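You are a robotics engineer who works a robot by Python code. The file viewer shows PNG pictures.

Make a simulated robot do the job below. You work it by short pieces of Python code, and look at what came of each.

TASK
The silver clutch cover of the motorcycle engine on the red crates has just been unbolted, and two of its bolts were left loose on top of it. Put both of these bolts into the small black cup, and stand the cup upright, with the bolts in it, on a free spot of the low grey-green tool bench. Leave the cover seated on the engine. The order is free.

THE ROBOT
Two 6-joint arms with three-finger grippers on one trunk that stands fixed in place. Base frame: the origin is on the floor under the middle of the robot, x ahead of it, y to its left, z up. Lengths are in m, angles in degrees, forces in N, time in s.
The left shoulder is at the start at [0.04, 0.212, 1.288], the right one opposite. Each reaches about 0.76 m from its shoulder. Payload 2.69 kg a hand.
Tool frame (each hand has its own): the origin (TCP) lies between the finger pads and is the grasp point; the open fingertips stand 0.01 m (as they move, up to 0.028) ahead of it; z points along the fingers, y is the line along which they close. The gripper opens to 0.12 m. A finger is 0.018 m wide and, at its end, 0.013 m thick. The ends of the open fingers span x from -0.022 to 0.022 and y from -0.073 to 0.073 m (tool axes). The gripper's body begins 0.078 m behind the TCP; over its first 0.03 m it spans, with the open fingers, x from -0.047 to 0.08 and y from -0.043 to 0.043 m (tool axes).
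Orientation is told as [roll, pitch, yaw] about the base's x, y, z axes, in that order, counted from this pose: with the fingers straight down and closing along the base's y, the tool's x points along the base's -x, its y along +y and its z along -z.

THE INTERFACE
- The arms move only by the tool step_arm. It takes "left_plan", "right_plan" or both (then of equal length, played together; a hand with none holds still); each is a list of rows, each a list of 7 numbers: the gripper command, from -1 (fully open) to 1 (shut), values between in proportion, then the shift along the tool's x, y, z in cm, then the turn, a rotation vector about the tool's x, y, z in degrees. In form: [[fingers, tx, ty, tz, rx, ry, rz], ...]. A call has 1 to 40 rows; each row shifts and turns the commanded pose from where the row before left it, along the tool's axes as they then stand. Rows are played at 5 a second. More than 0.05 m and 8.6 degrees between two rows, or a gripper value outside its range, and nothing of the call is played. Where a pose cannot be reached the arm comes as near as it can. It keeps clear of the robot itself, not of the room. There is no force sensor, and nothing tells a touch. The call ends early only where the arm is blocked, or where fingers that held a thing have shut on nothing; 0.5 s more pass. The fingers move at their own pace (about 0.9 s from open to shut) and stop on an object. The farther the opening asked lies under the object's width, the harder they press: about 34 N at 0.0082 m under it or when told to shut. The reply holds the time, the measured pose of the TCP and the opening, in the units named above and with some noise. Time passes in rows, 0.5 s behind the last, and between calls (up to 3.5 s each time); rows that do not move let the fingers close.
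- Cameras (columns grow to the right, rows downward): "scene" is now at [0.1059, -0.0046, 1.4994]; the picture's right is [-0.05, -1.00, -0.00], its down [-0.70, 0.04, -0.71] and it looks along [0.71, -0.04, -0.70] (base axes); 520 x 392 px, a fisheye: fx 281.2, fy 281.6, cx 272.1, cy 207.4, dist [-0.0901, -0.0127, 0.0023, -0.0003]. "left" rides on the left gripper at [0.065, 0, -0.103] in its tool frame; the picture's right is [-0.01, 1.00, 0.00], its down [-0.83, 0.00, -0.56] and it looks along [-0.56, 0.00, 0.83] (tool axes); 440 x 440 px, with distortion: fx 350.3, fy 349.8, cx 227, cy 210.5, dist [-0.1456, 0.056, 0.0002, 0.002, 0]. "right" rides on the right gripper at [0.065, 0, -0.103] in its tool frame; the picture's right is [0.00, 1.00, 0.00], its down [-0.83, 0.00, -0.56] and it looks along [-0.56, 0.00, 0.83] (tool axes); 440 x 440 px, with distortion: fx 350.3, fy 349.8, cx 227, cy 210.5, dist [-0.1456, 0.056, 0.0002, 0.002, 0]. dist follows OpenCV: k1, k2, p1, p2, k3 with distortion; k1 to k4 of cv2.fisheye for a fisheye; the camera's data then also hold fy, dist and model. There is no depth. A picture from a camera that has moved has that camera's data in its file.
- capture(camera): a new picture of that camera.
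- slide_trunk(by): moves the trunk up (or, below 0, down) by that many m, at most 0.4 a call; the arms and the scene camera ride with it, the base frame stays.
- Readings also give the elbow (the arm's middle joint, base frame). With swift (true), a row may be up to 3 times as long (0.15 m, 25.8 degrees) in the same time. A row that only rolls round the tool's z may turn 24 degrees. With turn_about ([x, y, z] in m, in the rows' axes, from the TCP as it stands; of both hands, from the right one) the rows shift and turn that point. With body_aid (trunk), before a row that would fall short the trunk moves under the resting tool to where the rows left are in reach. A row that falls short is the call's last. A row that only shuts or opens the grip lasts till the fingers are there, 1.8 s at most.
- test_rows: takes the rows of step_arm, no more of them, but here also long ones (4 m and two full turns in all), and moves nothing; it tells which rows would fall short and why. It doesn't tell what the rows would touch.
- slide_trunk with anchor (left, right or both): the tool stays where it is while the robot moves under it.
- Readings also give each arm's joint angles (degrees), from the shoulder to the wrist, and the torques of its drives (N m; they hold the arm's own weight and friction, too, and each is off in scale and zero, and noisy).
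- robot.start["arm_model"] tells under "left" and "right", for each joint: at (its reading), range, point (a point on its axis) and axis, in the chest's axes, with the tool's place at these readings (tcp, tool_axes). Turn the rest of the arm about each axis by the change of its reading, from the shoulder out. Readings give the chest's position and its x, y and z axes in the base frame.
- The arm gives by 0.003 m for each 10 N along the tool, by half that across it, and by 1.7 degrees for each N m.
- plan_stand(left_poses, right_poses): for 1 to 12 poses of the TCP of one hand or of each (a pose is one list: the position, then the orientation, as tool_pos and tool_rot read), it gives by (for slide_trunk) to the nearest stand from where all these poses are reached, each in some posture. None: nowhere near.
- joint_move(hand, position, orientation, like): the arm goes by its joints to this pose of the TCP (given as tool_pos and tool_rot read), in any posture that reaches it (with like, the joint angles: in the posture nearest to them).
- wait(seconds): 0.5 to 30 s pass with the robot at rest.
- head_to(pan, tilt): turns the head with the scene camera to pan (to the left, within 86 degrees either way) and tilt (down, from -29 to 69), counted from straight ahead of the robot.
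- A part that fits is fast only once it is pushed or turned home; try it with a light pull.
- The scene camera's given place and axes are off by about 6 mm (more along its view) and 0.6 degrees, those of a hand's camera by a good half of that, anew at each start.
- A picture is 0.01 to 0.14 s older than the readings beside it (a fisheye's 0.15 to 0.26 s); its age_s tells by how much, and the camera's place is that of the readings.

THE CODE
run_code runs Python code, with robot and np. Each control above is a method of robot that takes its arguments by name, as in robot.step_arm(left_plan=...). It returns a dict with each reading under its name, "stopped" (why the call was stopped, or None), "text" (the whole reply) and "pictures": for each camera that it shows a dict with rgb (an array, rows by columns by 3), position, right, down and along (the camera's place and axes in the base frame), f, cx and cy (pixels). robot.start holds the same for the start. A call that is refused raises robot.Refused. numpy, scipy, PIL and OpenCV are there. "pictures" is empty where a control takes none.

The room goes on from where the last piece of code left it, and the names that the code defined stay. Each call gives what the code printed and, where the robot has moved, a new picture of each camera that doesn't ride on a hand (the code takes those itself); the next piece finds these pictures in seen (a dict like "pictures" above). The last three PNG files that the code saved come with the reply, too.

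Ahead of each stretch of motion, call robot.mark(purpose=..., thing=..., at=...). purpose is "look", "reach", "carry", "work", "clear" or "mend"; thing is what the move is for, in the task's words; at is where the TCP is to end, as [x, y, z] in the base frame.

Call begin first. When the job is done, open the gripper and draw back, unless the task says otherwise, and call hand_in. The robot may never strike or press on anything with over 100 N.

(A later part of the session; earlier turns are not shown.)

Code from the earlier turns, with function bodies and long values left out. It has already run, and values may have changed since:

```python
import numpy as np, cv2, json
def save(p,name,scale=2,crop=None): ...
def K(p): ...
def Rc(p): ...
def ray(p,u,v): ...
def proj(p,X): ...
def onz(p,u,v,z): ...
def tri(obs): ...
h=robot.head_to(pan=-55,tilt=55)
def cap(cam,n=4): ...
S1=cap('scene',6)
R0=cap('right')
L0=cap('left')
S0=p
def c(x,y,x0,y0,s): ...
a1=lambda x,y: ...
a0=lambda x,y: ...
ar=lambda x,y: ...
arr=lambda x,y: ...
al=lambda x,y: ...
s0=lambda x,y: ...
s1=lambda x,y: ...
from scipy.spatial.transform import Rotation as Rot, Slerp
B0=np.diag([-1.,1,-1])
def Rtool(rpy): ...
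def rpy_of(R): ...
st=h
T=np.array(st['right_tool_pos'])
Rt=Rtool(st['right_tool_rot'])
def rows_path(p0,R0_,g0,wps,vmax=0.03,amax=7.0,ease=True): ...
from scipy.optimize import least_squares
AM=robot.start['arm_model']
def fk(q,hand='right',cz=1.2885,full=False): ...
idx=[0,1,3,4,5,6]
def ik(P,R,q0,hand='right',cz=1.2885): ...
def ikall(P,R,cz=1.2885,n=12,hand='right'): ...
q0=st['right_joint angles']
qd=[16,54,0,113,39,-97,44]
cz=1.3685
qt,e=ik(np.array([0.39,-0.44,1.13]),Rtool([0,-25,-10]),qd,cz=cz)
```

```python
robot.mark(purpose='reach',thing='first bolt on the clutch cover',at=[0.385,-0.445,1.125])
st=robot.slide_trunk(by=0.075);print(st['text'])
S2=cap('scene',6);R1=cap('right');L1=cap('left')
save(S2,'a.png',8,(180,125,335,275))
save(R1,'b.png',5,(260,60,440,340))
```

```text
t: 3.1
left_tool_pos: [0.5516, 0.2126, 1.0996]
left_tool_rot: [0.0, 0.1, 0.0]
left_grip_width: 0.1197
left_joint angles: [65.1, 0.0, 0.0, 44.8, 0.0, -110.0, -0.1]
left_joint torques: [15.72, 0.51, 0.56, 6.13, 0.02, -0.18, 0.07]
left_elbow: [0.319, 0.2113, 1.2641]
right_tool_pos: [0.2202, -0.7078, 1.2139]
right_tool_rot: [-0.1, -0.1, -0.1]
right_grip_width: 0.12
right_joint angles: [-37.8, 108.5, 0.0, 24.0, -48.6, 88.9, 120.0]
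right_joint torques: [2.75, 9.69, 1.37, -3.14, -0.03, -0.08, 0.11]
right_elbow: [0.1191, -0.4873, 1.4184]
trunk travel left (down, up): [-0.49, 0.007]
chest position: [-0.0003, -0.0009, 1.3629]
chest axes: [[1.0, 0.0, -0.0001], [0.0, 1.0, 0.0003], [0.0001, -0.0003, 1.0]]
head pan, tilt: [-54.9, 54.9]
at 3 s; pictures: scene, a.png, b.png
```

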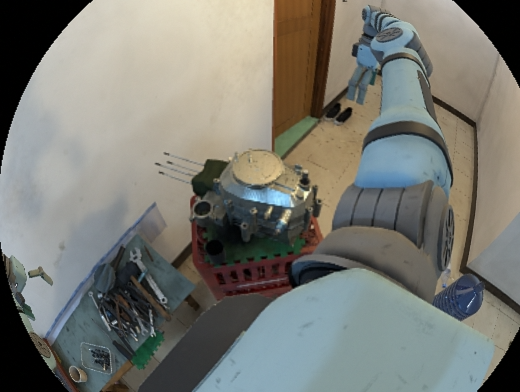

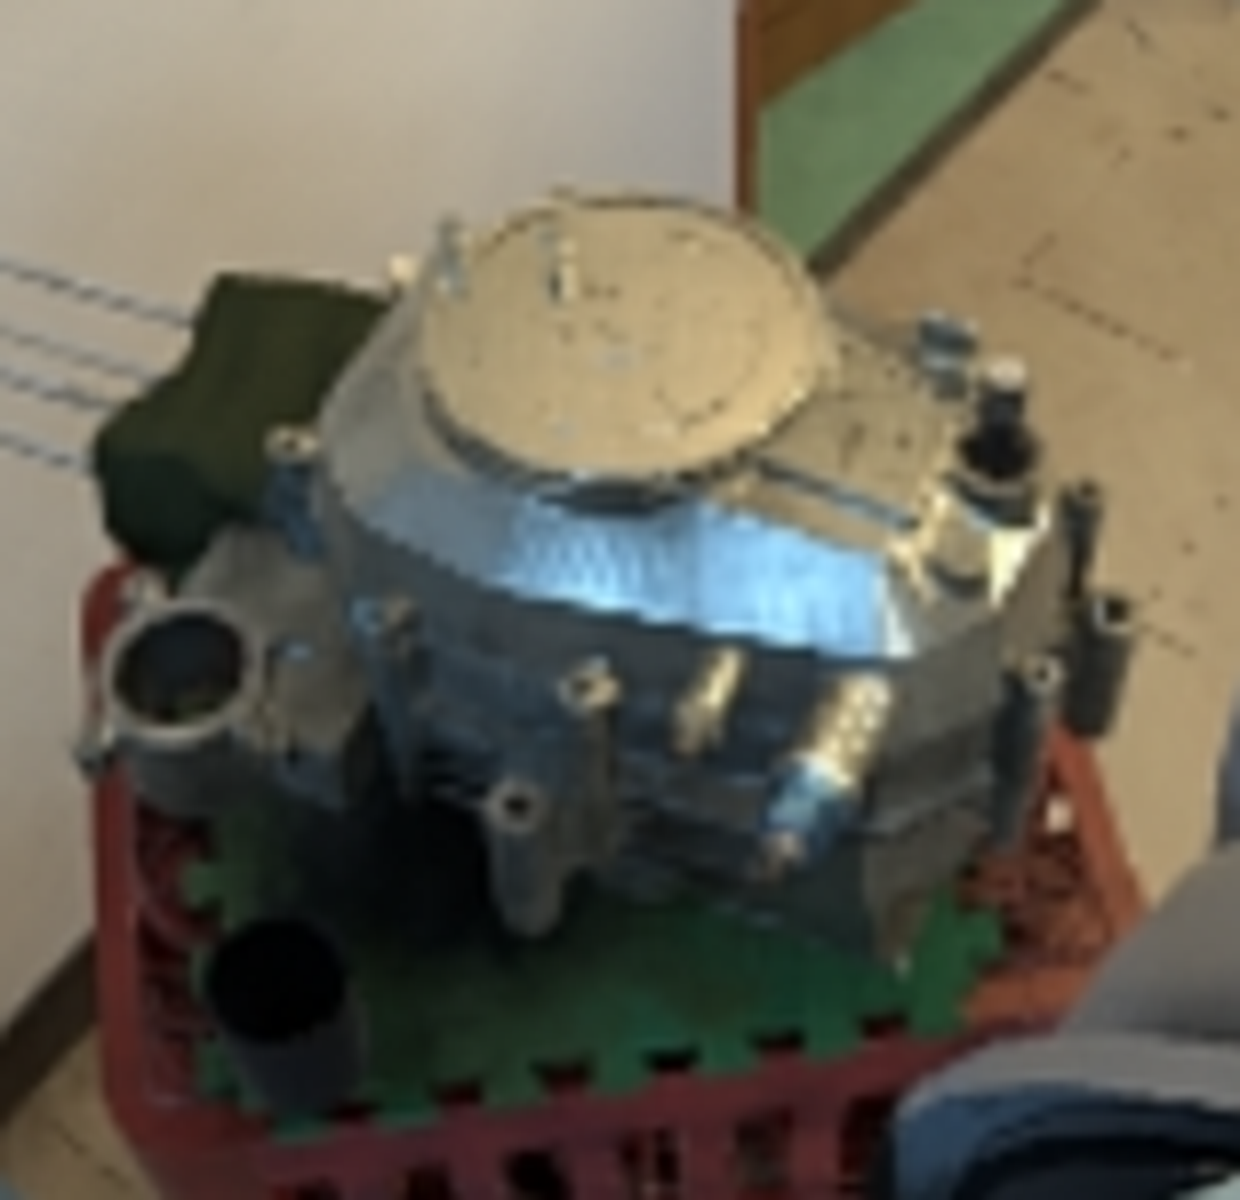

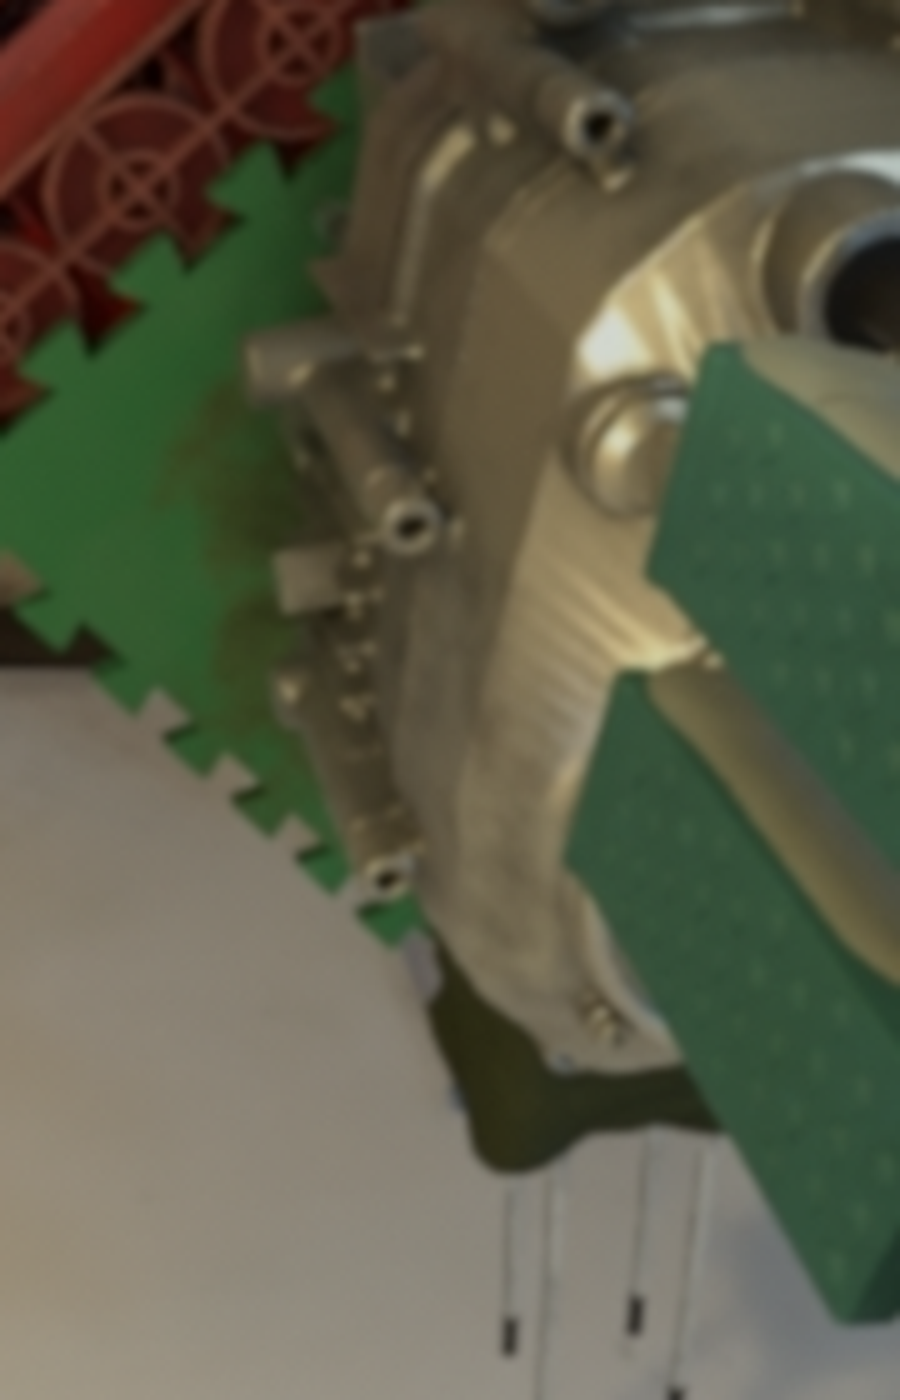

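```python
a2=lambda x,y:(S2,)+c(x,y,180,125,8)
ar1=lambda x,y:(R1,)+c(x,y,260,60,5)
print('A head',tri([a1(437,135),a2(451,230)]))
print('A base',tri([a1(440,205),a2(455,295)]))
print('B head',tri([a1(543,145),a2(553,240)]))
print('cup top',tri([a1(243,958),a2(277,978)]))
print('ring',tri([a1(143,615),a2(182,668)]))
print('shaft',tri([a1(1037,272),a2(1006,372)]))
print('boss2',tri([a1(1117,425),a2(1085,493)]),tri([a1(1117,425),a2(1085,493),arr(822,215),ar1(599,124)]))
print('boss3',tri([a1(502,755),a2(517,804)]))
print('plate ear',tri([a2(562,197),ar(520,655),ar1(603,1018)]))
qt,e=ik(np.array([0.39,-0.45,1.12]),Rtool([0,-15,0]),qd,cz=1.363);print(qt,e)
for t in np.linspace(0,1,11):
    P,R,pts=fk(np.array(st['right_joint angles'])*(1-t)+qt*t,cz=1.363,full=True);print(round(t,1),P,R[:,2])
```

```text
A head (array([ 0.4403, -0.4375,  1.0575]), [0.0011, 0.0011])
A base (array([ 0.433 , -0.4281,  1.0392]), [0.001, 0.001])
B head (array([ 0.4117, -0.4539,  1.0549]), [0.0006, 0.0006])
cup top (array([ 0.4176, -0.2681,  0.827 ]), [0.0007, 0.0007])
ring (array([ 0.4757, -0.3102,  0.9306]), [0.0009, 0.0009])
shaft (array([ 0.2567, -0.4765,  1.0685]), [0.001, 0.001])
boss2 (array([ 0.2435, -0.5232,  0.9748]), [0.0007, 0.0007]) (array([ 0.2475, -0.5453,  0.9478]), [0.0046, 0.0051, 0.0025, 0.0069])
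boss3 (array([ 0.3452, -0.3363,  0.9288]), [0.0008, 0.0008])
plate ear (array([ 0.4542, -0.5127,  0.9982]), [0.0072, 0.001, 0.0062])
[ 19.1732  62.3988   0.     102.2025  63.7339 -99.7236  10.9596] 5.298708962079972e-16
0.0 [ 0.2198 -0.7065  1.2128] [-0.0013  0.0003 -1.    ]
0.1 [ 0.2995 -0.7147  1.1945] [ 0.3826 -0.0364 -0.9232]
0.2 [ 0.3701 -0.7194  1.2064] [ 0.6927 -0.0916 -0.7154]
0.3 [ 0.4174 -0.7288  1.2333] [ 0.8662 -0.2014 -0.4573]
0.4 [ 0.4385 -0.7429  1.2535] [ 0.8961 -0.3632 -0.2553]
0.5 [ 0.4414 -0.7526  1.251 ] [ 0.8256 -0.5311 -0.1908]
0.6 [ 0.4379 -0.7435  1.2225] [ 0.718  -0.6362 -0.2825]
0.7 [ 0.4355 -0.7042  1.179 ] [ 0.6181 -0.6208 -0.4823]
0.8 [ 0.4327 -0.633   1.1389] [ 0.5293 -0.4718 -0.7052]
0.9 [ 0.4205 -0.5412  1.1176] [ 0.4203 -0.2346 -0.8766]
1.0 [ 0.39 -0.45  1.12] [ 0.2588 -0.     -0.9659]
at 3 s; pictures: none, as the robot has not moved
```

```python
tgt=[0.39,-0.455,1.125];rpy=[0,-20,0]
qt,e=ik(np.array(tgt),Rtool(rpy),qd,cz=1.363);print(qt,e)
robot.mark(purpose='reach',thing='first bolt on the clutch cover',at=tgt)
st=robot.joint_move(hand='right',position=tgt,orientation=rpy,like=[float(x) for x in qt]);print(st['text'])
R2=cap('right');S3=cap('scene')
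save(R2,'a.png',3)
```

```text
[  9.9947  72.1922   0.     105.4282  70.2598 -84.9938  14.7334] 4.2256572272308455e-16
t: 6.3
left_tool_pos: [0.5512, 0.2122, 1.1004]
left_tool_rot: [0.1, 0.1, 0.0]
left_grip_width: 0.1197
left_joint angles: [65.2, 0.0, 0.0, 44.8, 0.0, -110.0, -0.1]
left_joint torques: [15.06, 0.39, 0.77, 6.02, 0.06, -0.12, 0.05]
left_elbow: [0.319, 0.2113, 1.2641]
right_tool_pos: [0.39, -0.4546, 1.1253]
right_tool_rot: [0.1, -20.0, 0.1]
right_grip_width: 0.12
right_joint angles: [10.0, 72.2, 0.0, 105.7, 70.3, -85.0, 14.9]
right_joint torques: [3.4, 8.28, 1.27, 0.72, -0.07, 0.69, 0.19]
right_elbow: [0.0845, -0.491, 1.2771]
trunk travel left (down, up): [-0.49, 0.007]
chest position: [-0.0003, -0.0009, 1.3634]
chest axes: [[1.0, 0.0, -0.0001], [0.0, 1.0, 0.0003], [0.0001, -0.0003, 1.0]]
head pan, tilt: [-54.9, 54.9]
at 6 s; pictures: scene, a.png
```

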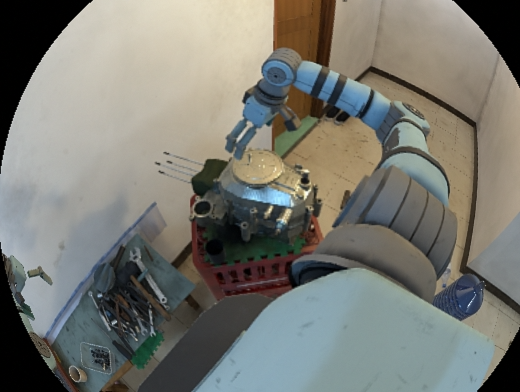

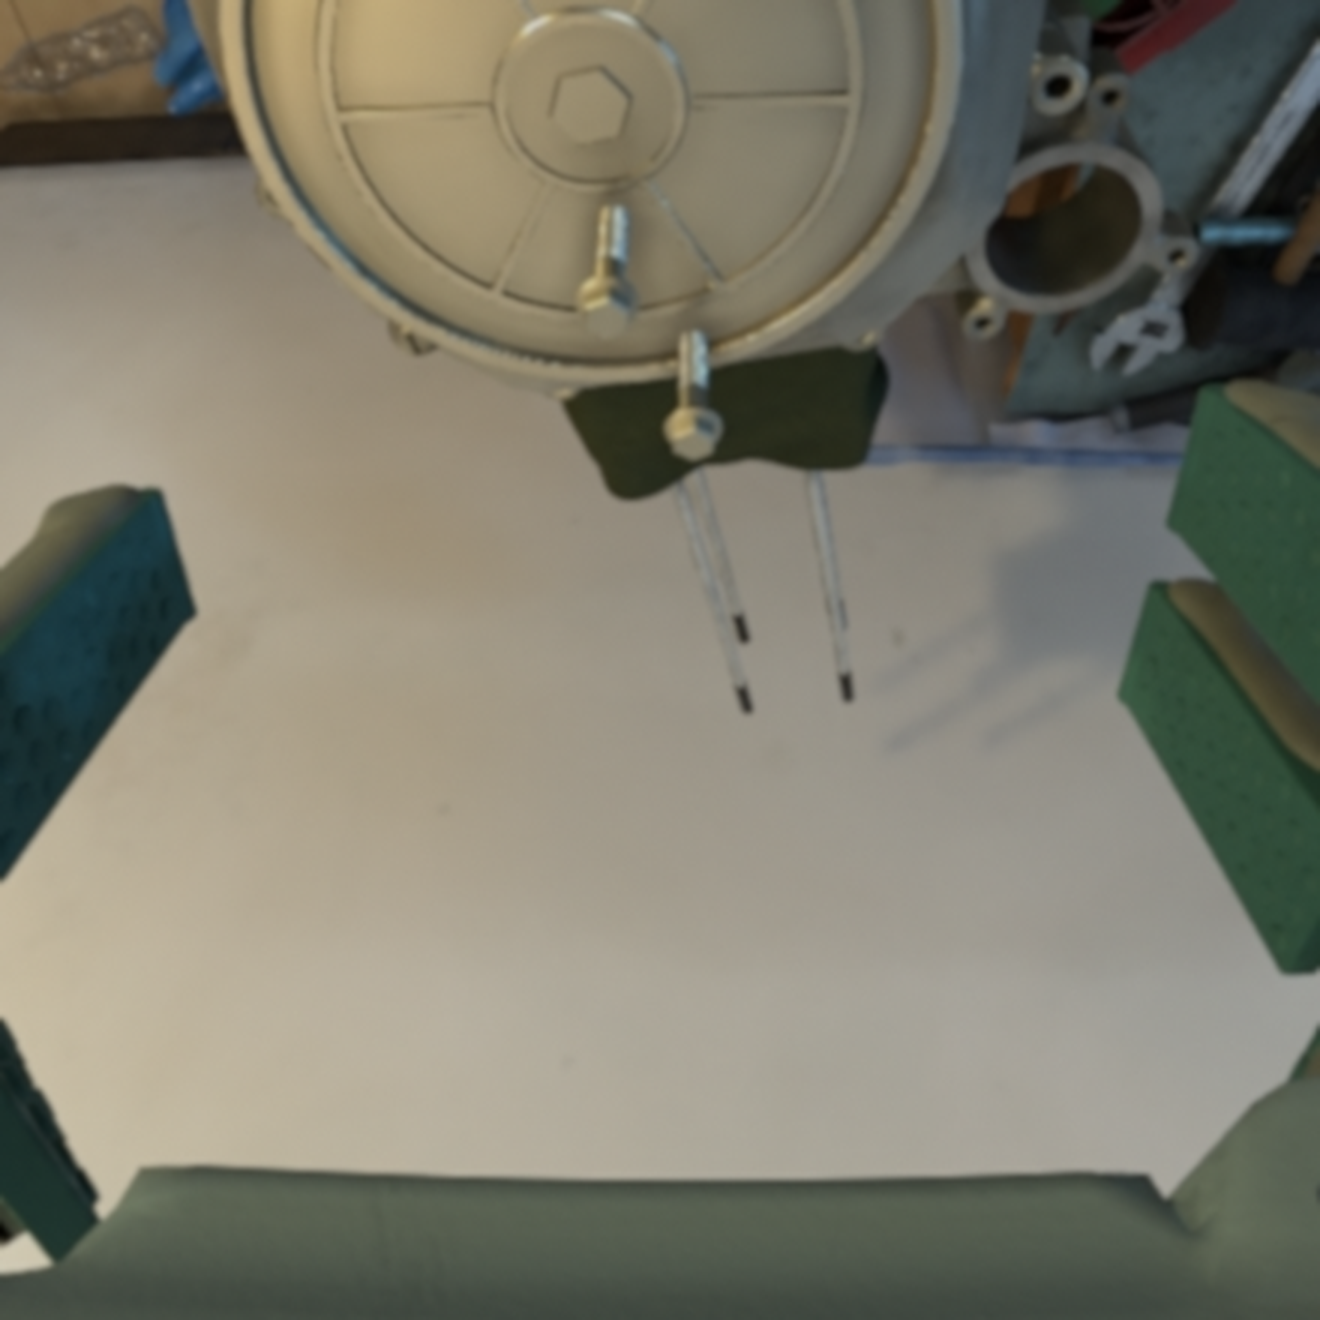

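```python
R2=cap('right',8)
save(R2,'a.png',10,(170,55,270,165))
save(S3,'b.png',8,(205,85,325,205))
r2=lambda x,y:(R2,)+c(x,y,0,0,3)
print('A head',tri([a1(437,135),a2(451,230),r2(693,432)]))
print('A base',tri([a1(440,205),a2(455,295),r2(694,340)]))
print('B head',tri([a1(543,145),a2(553,240),r2(606,305)]))
print('B base',tri([a1(548,213),a2(558,300),r2(613,214)]))
print('ring',tri([a1(143,615),a2(182,668),r2(1066,228)]))
```

```text
A head (array([ 0.4534, -0.4524,  1.0369]), [0.0036, 0.0029, 0.0057])
A base (array([ 0.4539, -0.4514,  1.0065]), [0.0045, 0.0031, 0.0066])
B head (array([ 0.4224, -0.4689,  1.0354]), [0.0037, 0.0029, 0.0063])
B base (array([ 0.4208, -0.4679,  1.008 ]), [0.0041, 0.0036, 0.0073])
ring (array([ 0.4951, -0.3246,  0.8946]), [0.0055, 0.0044, 0.0094])
at 6 s; pictures: a.png, b.png
```

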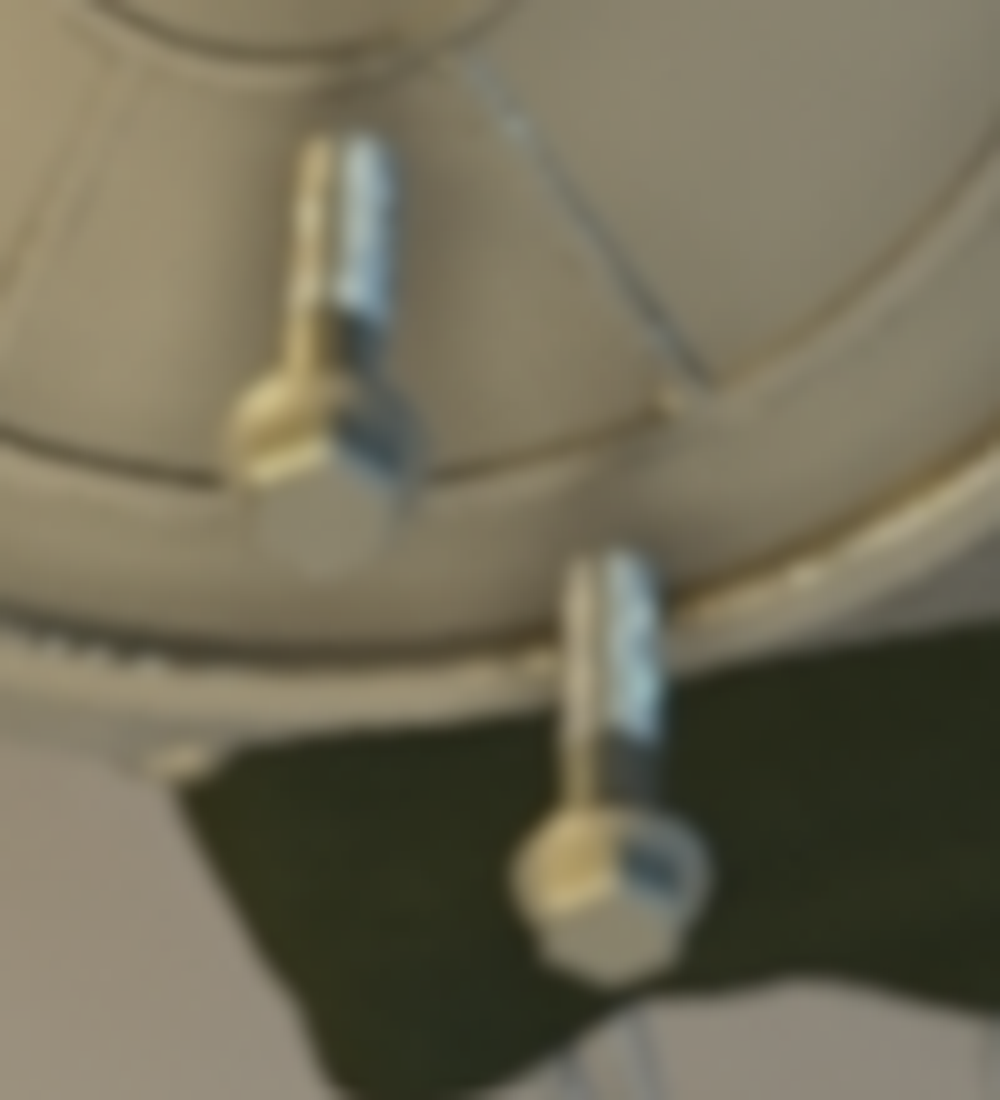

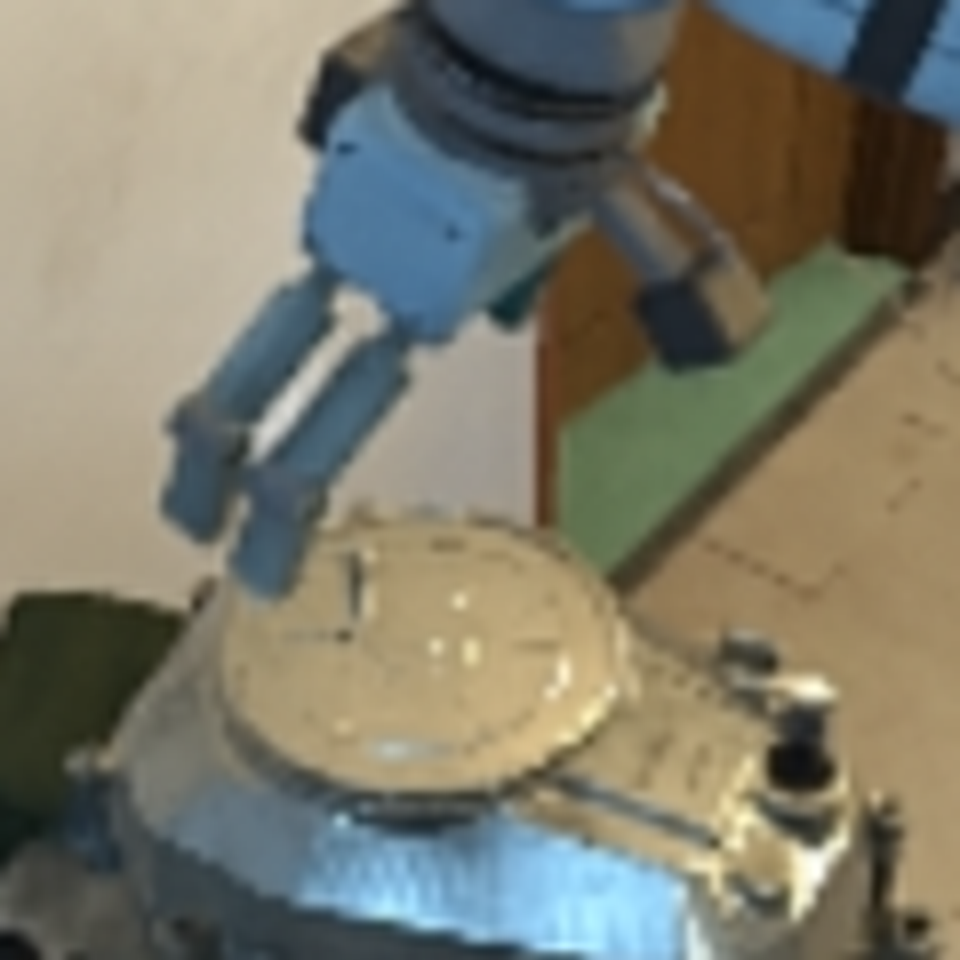

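```python
def enh(a,g=0.7):
    a=np.asarray(a['rgb'] if isinstance(a,dict) else a,float);return np.clip(255*(a/255)**g,0,255)
save(enh(R2),'a.png',8,(360,115,440,245))
save(enh(R2),'b.png',8,(0,145,90,235))
```

```text
at 6 s; pictures: a.png, b.png
```

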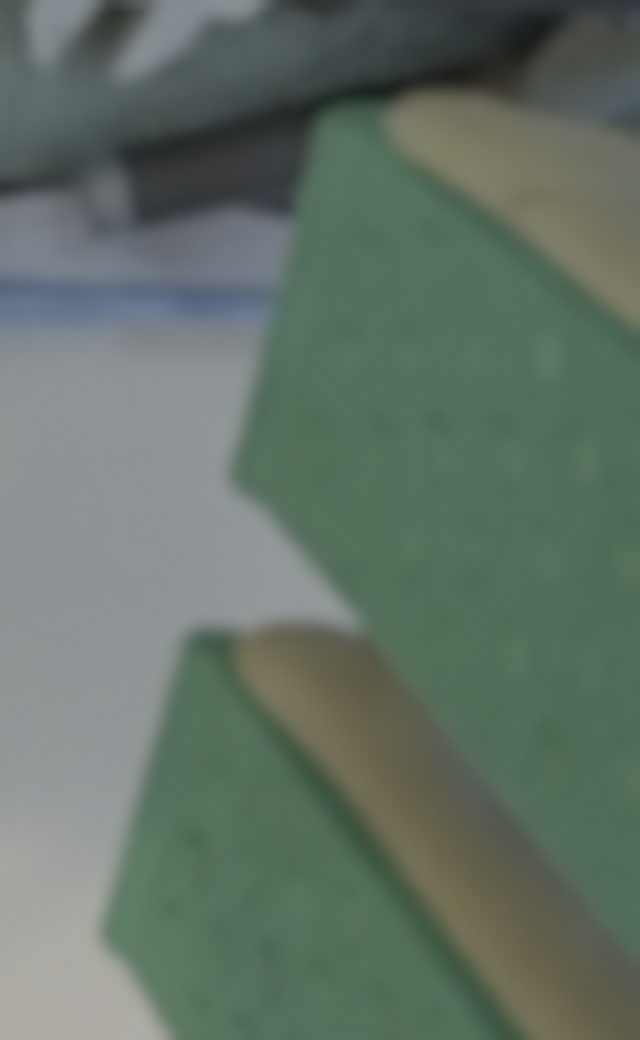

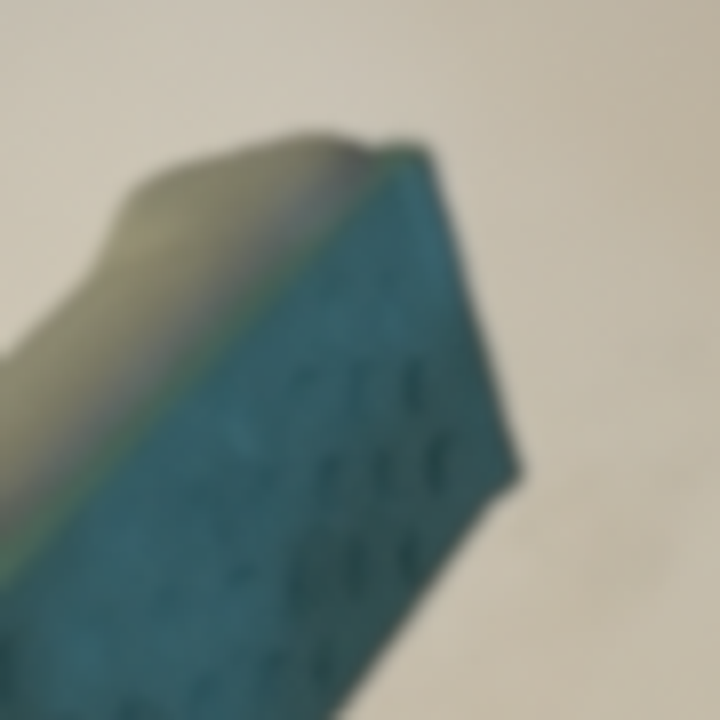

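```python
for q_,n in [(S0,'s'),(S1,'s'),(S2,'s'),(S3,'s'),(R0,'r'),(R1,'r'),(R2,'r'),(L0,'l'),(L1,'l')]: q_['cam']=n
def pose(s,h='right'): return np.array(s[h+'_tool_pos']),Rtool(s[h+'_tool_rot'])
def corr(p,e):
    q=dict(p);R=Rc(p);U,_,V=np.linalg.svd(R);R=U@V
    q['position']=np.array(p['position'])+R@e[:3];R=R@Rot.from_rotvec(e[3:]).as_matrix()
    q['right'],q['down'],q['along']=R.T;return q
st2=st;T2,Rt2=pose(st2)
# nominal camera in tool frame
def intool(p,s):
    T,R=pose(s);q=dict(p);q['position']=R.T@(p['position']-T)
    for k in('right','down','along'): q[k]=R.T@p[k]
    return q
for pp,ss in((R0,h),(R2,st2)):
    q=intool(pp,ss);print(q['position'],q['right'],q['down'],q['along'])
CT=intool(R2,st2)
fa=lambda x,y:(CT,)+c(x,y,360,115,8);fb=lambda x,y:(CT,)+c(x,y,0,145,8)
z2=lambda x,y:(R2,)+c(x,y,170,55,10)
s3=lambda x,y:(S3,)+c(x,y,205,85,8)
known=[(fa(318,103),[.022,.06,.01],1.5),(fa(228,485),[.004,.06,.01],1.5),(fa(188,632),[-.004,.06,.01],1.5),(fa(98,942),[-.022,.06,.01],1.5),(fb(432,145),[.009,-.06,.01],1.5),(fb(528,480),[-.009,-.06,.01],1.5),
 (s3(258,590),T2+Rt2@[.013,.067,.01],1.5),(s3(188,530),T2+Rt2@[-.013,.067,.01],1.5)]
pts={'Atop':[a1(436,130),a2(450,226),z2(612,936)],'Abase':[a1(440,205),a2(455,295),z2(612,582)],
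'Btop':[a1(543,141),a2(553,236),z2(322,515)],'Bbase':[a1(548,213),a2(558,300),z2(345,165)],
'ring':[a0(407,375),a1(143,615),a2(182,668),r2(1066,228)],
'boss':[a1(1152,555),a0(1080,892),a2(1110,610),arr(806,138)],
'boss2':[a1(1117,425),a0(1148,777),a2(1085,493),arr(822,215),ar1(599,124)],
'boss5':[a1(265,377),a0(637,259),a2(292,443),r2(1058,86)],
'ear':[a0(288,375),r2(1178,254)],
'wr':[s0(821,914),s1(470,883),al(135,87)],'rat':[s0(637,733),s1(246,862),al(449,401)],
'cup':[a0(253,690),a1(243,958),a2(277,978)],'boss3':[a1(502,755),a2(517,804),a0(581,706)],'boss4':[a1(573,627),a0(719,652),a2(587,687)],
'shaft':[a1(1037,272),a2(1006,372),a0(1203,627)]}
def BA(pts,known,verbose=True):
    names=list(pts);X0=np.concatenate([tri(pts[n])[0] for n in names])
    sg={'s':[.004,.004,.007,.008,.008,.008],'r':[.0025,.0025,.004,.005,.005,.005],'l':[.0025,.0025,.004,.005,.005,.005]}
    def f(x):
        E={'s':x[:6],'r':x[6:12],'l':x[12:18]};res=[E[k]/sg[k] for k in 'srl'];cache={}
        def C(p):
            if id(p) not in cache: cache[id(p)]=corr(p,E[p['cam']])
            return cache[id(p)]
        for (p,u,v),X,s_ in known: res.append((proj(C(p),X)[0]-[u,v])/s_)
        for i,n in enumerate(names):
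            for p,u,v in pts[n]: res.append((proj(C(p),x[18+3*i:21+3*i])[0]-[u,v])/(0.6 if p['cam']=='s' else 0.8))
        return np.concatenate(res)
    s_=least_squares(f,np.r_[np.zeros(18),X0],x_scale=0.001,loss='soft_l1',f_scale=2)
    x=s_.x;cov=np.sqrt(np.diag(np.linalg.inv(s_.jac.T@s_.jac)))
    E={'s':x[:6],'r':x[6:12],'l':x[12:18]};X={n:x[18+3*i:21+3*i] for i,n in enumerate(names)}
    if verbose:
        print(E);print('known res',s_.fun[18:18+2*len(known)].round(1))
        for i,n in enumerate(names): print(n,X[n],cov[18+3*i:21+3*i],[float(np.linalg.norm(proj(corr(p,E[p['cam']]),X[n])[0]-[u,v]).round(1)) for p,u,v in pts[n]])
    return E,X
E,X=BA(pts,known)
```

```text
[ 0.0631 -0.0014 -0.1025] [ 0.0065  1.     -0.0025] [-0.8318  0.0041 -0.5553] [-0.5551  0.0057  0.8317]
[ 0.0645 -0.0005 -0.1021] [ 0.0041  1.     -0.0008] [-0.8305  0.0029 -0.557 ] [-0.5571  0.0029  0.8305]
{'s': array([ 0.0005,  0.0065,  0.0049,  0.0047,  0.0089, -0.0069]), 'r': array([ 0.0022,  0.0001,  0.0039, -0.0052, -0.001 ,  0.0022]), 'l': array([-0.0004,  0.0006,  0.0001, -0.0014, -0.001 , -0.0006])}
known res [ 0.7  0.2 -0.2 -0.2 -0.4  0.1 -0.2 -0.3 -0.1 -0.1  0.1  0.1  0.4 -1.
  0.6 -0.6]
Atop [ 0.4462 -0.45    1.0428] [0.0026 0.0006 0.0026] [0.6, 0.8, 0.4]
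Abase [ 0.4465 -0.4497  1.009 ] [0.0025 0.0007 0.003 ] [0.5, 0.6, 0.0]
Btop [ 0.4163 -0.4661  1.0409] [0.0025 0.0007 0.0031] [0.5, 0.7, 0.4]
Bbase [ 0.4145 -0.4661  1.0098] [0.0022 0.0007 0.0033] [0.3, 0.2, 0.1]
ring [ 0.4881 -0.3262  0.8958] [0.0021 0.0012 0.0027] [0.3, 0.5, 0.5, 0.4]
boss [ 0.2241 -0.5398  0.9041] [0.0013 0.0013 0.002 ] [1.1, 0.3, 0.6, 0.5]
boss2 [ 0.2459 -0.5463  0.9491] [0.0014 0.0013 0.0019] [0.2, 0.6, 0.5, 2.4, 2.0]
boss5 [ 0.445  -0.3651  0.9975] [0.0019 0.0011 0.0034] [1.8, 3.5, 3.4, 74.3]
ear [ 0.4969 -0.2839  0.8937] [0.0023 0.0015 0.0028] [0.5, 0.3]
wr [ 0.5545 -0.0416  0.5495] [0.0044 0.0023 0.0089] [0.3, 0.2, 0.1]
rat [0.842  0.2034 0.5605] [0.0139 0.0036 0.0179] [0.4, 0.5, 0.1]
cup [ 0.4135 -0.2745  0.8157] [0.0106 0.0074 0.0211] [0.3, 0.2, 0.2]
boss3 [ 0.3436 -0.3442  0.9144] [0.0076 0.0083 0.016 ] [0.2, 0.2, 0.2]
boss4 [ 0.3334 -0.3717  0.9581] [0.007  0.0087 0.0143] [0.4, 0.3, 0.2]
shaft [ 0.2557 -0.4872  1.055 ] [0.005  0.0112 0.0116] [0.4, 0.3, 0.2]
at 6 s; pictures: none, as the robot has not moved
```

```python
pts['boss5']=[a1(350,545),a0(617,457),a2(398,617),r2(1058,86)]
E,X=BA(pts,known)
def G(w): return 1-2*w/0.12
cmd=dict(p=np.array(tgt,float),R=Rtool(rpy),g=-1)
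def go(wps,vmax=0.03,amax=7,test=False,extra=None,**kw):
    global st
    rows=rows_path(cmd['p'],cmd['R'],cmd['g'],wps,vmax,amax)
    if extra: rows+=extra
    t=robot.test_rows(right_plan=rows)['text']
    if test or 'every row' not in t: print(len(rows),t);return
    st=robot.step_arm(right_plan=rows,**kw)
    cmd.update(p=np.array(wps[-1][0],float),R=wps[-1][1],g=rows[-1][0])
    print(len(rows),'stopped',st['stopped'],'cmd',cmd['p'],rpy_of(cmd['R']),'meas',st['right_tool_pos'],st['right_tool_rot'],st['right_grip_width'],st['right_joint angles'],st['chest position'])
Rg=Rtool([0,-15,15]);gp=np.array([-0.005,0,0.017])
Bf=np.r_[(X['Btop'][:2]+X['Bbase'][:2])/2,1.036]
pre=Bf-Rg@gp+[0,0,0.04];print(pre)
robot.mark(purpose='reach',thing='first bolt on the clutch cover',at=list(map(float,Bf-Rg@gp)))
go([(pre,Rg,G(0.032))],vmax=0.015)
R3=cap('right',8);R3['cam']='r';st3=st;S4=cap('scene');S4['cam']='s'
save(R3,'a.png',3);save(S4,'b.png',8,(205,85,325,205))
```

```text
{'s': array([ 0.    ,  0.0023,  0.0053,  0.0014,  0.0097, -0.0055]), 'r': array([ 0.0021,  0.    ,  0.0038, -0.0061, -0.0003,  0.0012]), 'l': array([-0.0006,  0.0009,  0.0001, -0.0024, -0.0014, -0.0007])}
known res [ 0.8  0.4 -0.2 -0.1 -0.4  0.2 -0.3 -0.2  0.  -0.3  0.1 -0.1  0.3 -0.4
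  0.5 -0. ]
Atop [ 0.4447 -0.45    1.0447] [0.0025 0.0006 0.0025] [0.4, 0.5, 0.2]
Abase [ 0.4451 -0.4498  1.0111] [0.0024 0.0007 0.0029] [0.7, 0.5, 0.2]
Btop [ 0.4148 -0.466   1.0431] [0.0024 0.0006 0.003 ] [0.3, 0.4, 0.2]
Bbase [ 0.4131 -0.466   1.0123] [0.0022 0.0007 0.0033] [0.5, 0.3, 0.3]
ring [ 0.4876 -0.3268  0.8974] [0.0021 0.0012 0.0026] [0.5, 0.8, 0.3, 0.8]
boss [ 0.224  -0.5404  0.9054] [0.0013 0.0013 0.002 ] [0.9, 0.1, 0.6, 0.3]
boss2 [ 0.246  -0.5468  0.9503] [0.0014 0.0013 0.0019] [0.2, 0.4, 0.5, 1.9, 2.3]
boss5 [ 0.4134 -0.3627  0.9515] [0.0015 0.001  0.0022] [0.6, 0.3, 2.3, 0.3]
ear [ 0.4969 -0.284   0.8941] [0.0023 0.0015 0.0028] [0.1, 0.0]
wr [ 0.5553 -0.042   0.55  ] [0.0044 0.0023 0.009 ] [0.1, 0.0, 0.1]
rat [0.8431 0.2028 0.561 ] [0.0141 0.0036 0.0181] [0.5, 0.8, 0.1]
cup [ 0.4187 -0.2784  0.8077] [0.0103 0.0073 0.0208] [0.2, 0.2, 0.2]
boss3 [ 0.3478 -0.349   0.9081] [0.0074 0.0082 0.0159] [0.3, 0.3, 0.2]
boss4 [ 0.3373 -0.3766  0.9528] [0.0068 0.0084 0.014 ] [0.3, 0.2, 0.2]
shaft [ 0.2578 -0.4912  1.0531] [0.0049 0.0111 0.0116] [0.4, 0.3, 0.2]
[ 0.4051 -0.4684  1.0911]
3 stopped None cmd [ 0.4051 -0.4684  1.0911] [ -0. -15.  15.] meas [0.4042, -0.4685, 1.0914] [0.3, -14.8, 15.0] 0.0318 [21.8, 58.0, 0.0, 90.2, 62.2, -97.6, -13.8] [0.0001, -0.0007, 1.3634]
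at 7 s; pictures: scene, a.png, b.png
```

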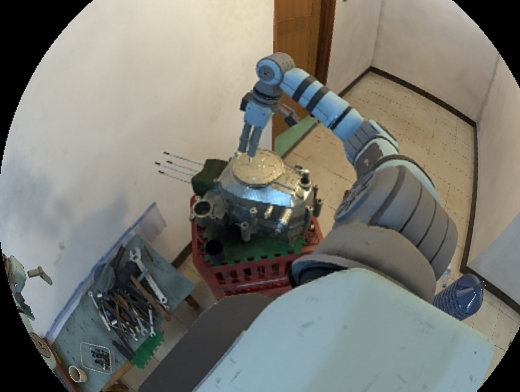

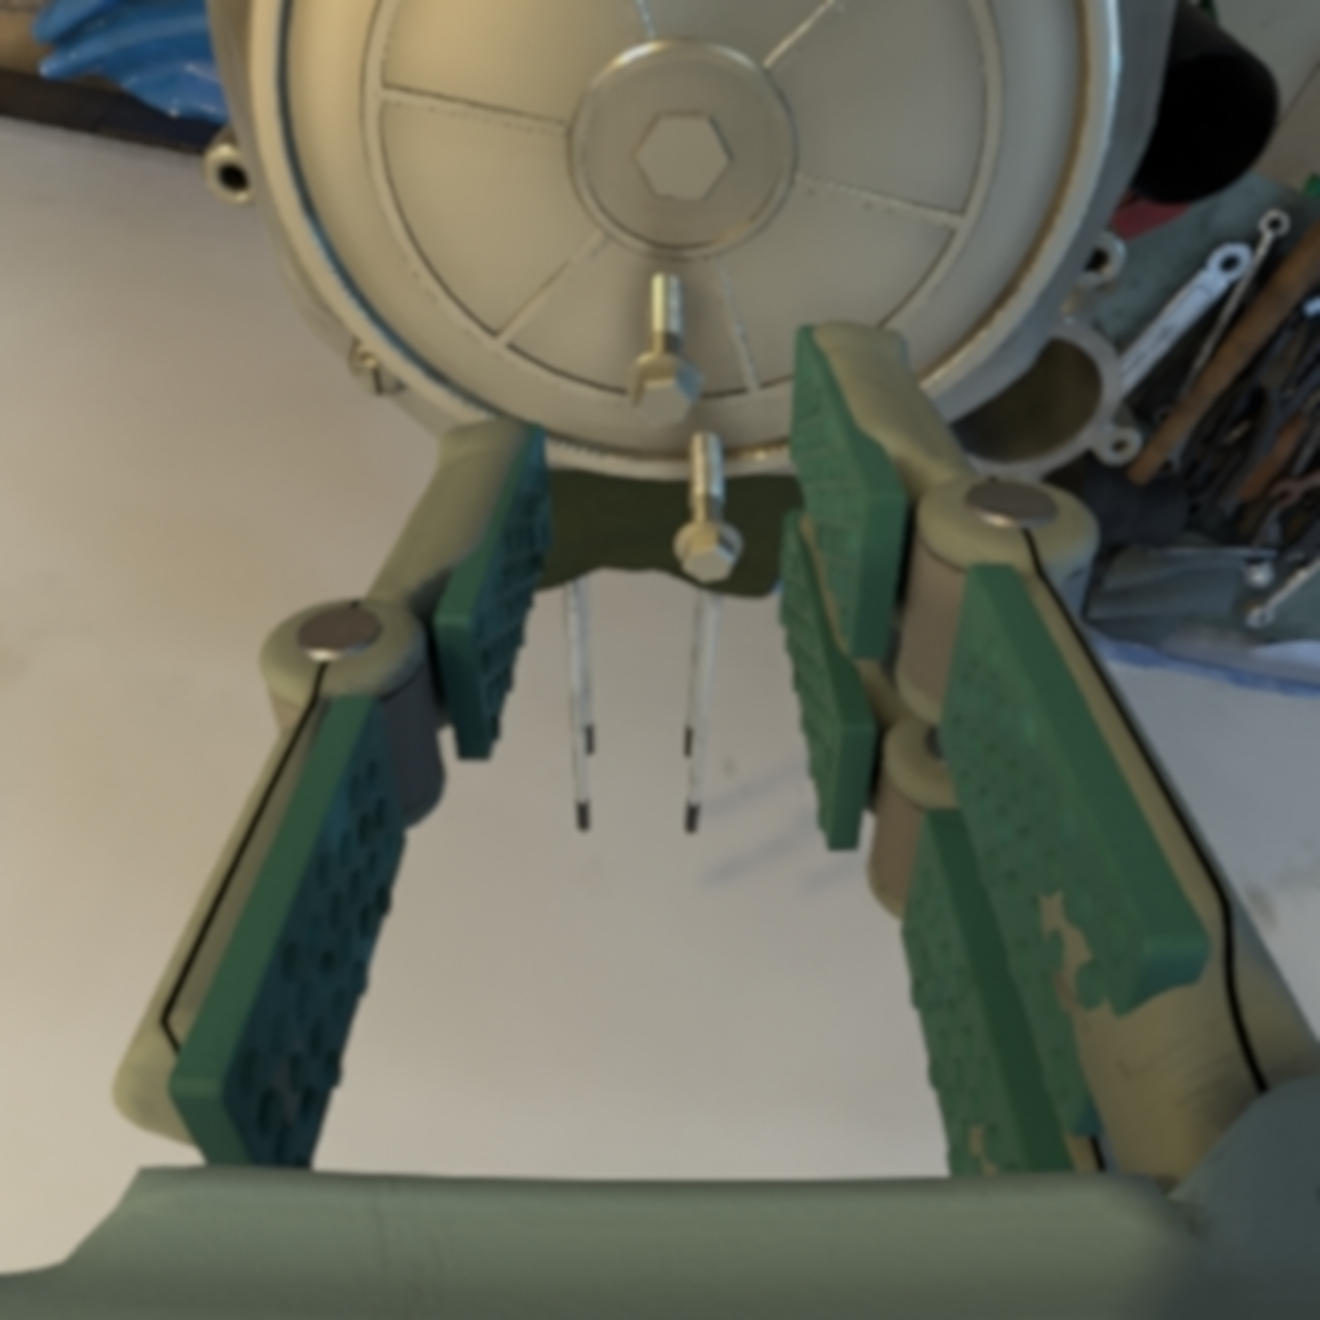

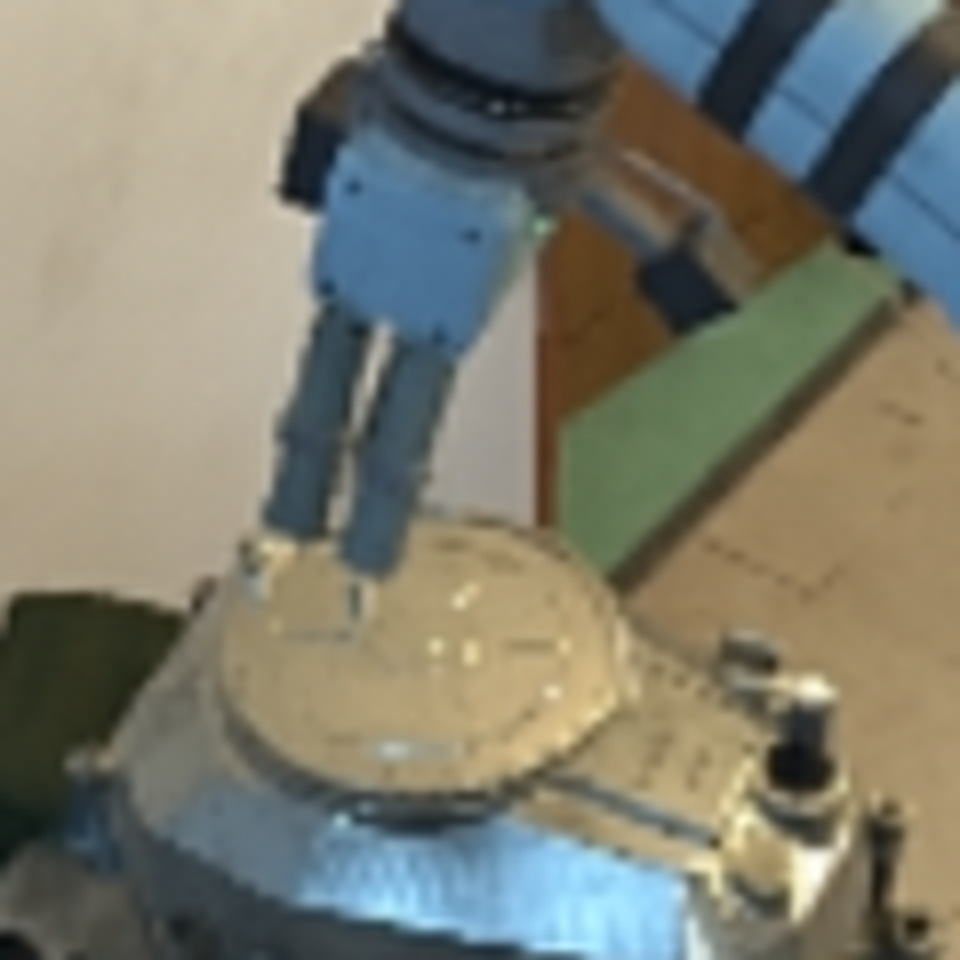

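```python
save(enh(R3,.8),'a.png',9,(165,80,285,215))
save(enh(R3,.45),'b.png',10,(365,0,440,100))
R3c=corr(R3,E['r'])
for n in('Atop','Abase','Btop','Bbase'): print(n,(proj(R3c,X[n])[0]+.5-[165,80])*9)
T3,Rt3=pose(st3)
for v in([.022,.016,.027],[.004,.016,.027],[-.004,.016,.027],[-.022,.016,.027],[.009,-.016,.027],[-.009,-.016,.027]): print(v,(proj(R3c,T3+Rt3@v)[0]+.5-[165,80])*9)
q=intool(R3,st3);print(q['position'],q['right'],q['down'],q['along'])
```

```text
Atop [620.0575 966.2765]
Abase [613.6353 603.9766]
Btop [476.7042 479.8623]
Bbase [493.0215 131.0463]
[0.022, 0.016, 0.027] [866.1177 219.3068]
[0.004, 0.016, 0.027] [844.88   623.9296]
[-0.004, 0.016, 0.027] [836.0127 787.7513]
[-0.022, 0.016, 0.027] [ 817.3468 1123.2919]
[0.009, -0.016, 0.027] [102.7398 516.8553]
[-0.009, -0.016, 0.027] [131.4793 884.7009]
[ 0.0626  0.0015 -0.1027] [0.0034 1.0001 0.0005] [-0.8311  0.0032 -0.556 ] [-0.5561  0.0015  0.8312]
at 7 s; pictures: a.png, b.png
```

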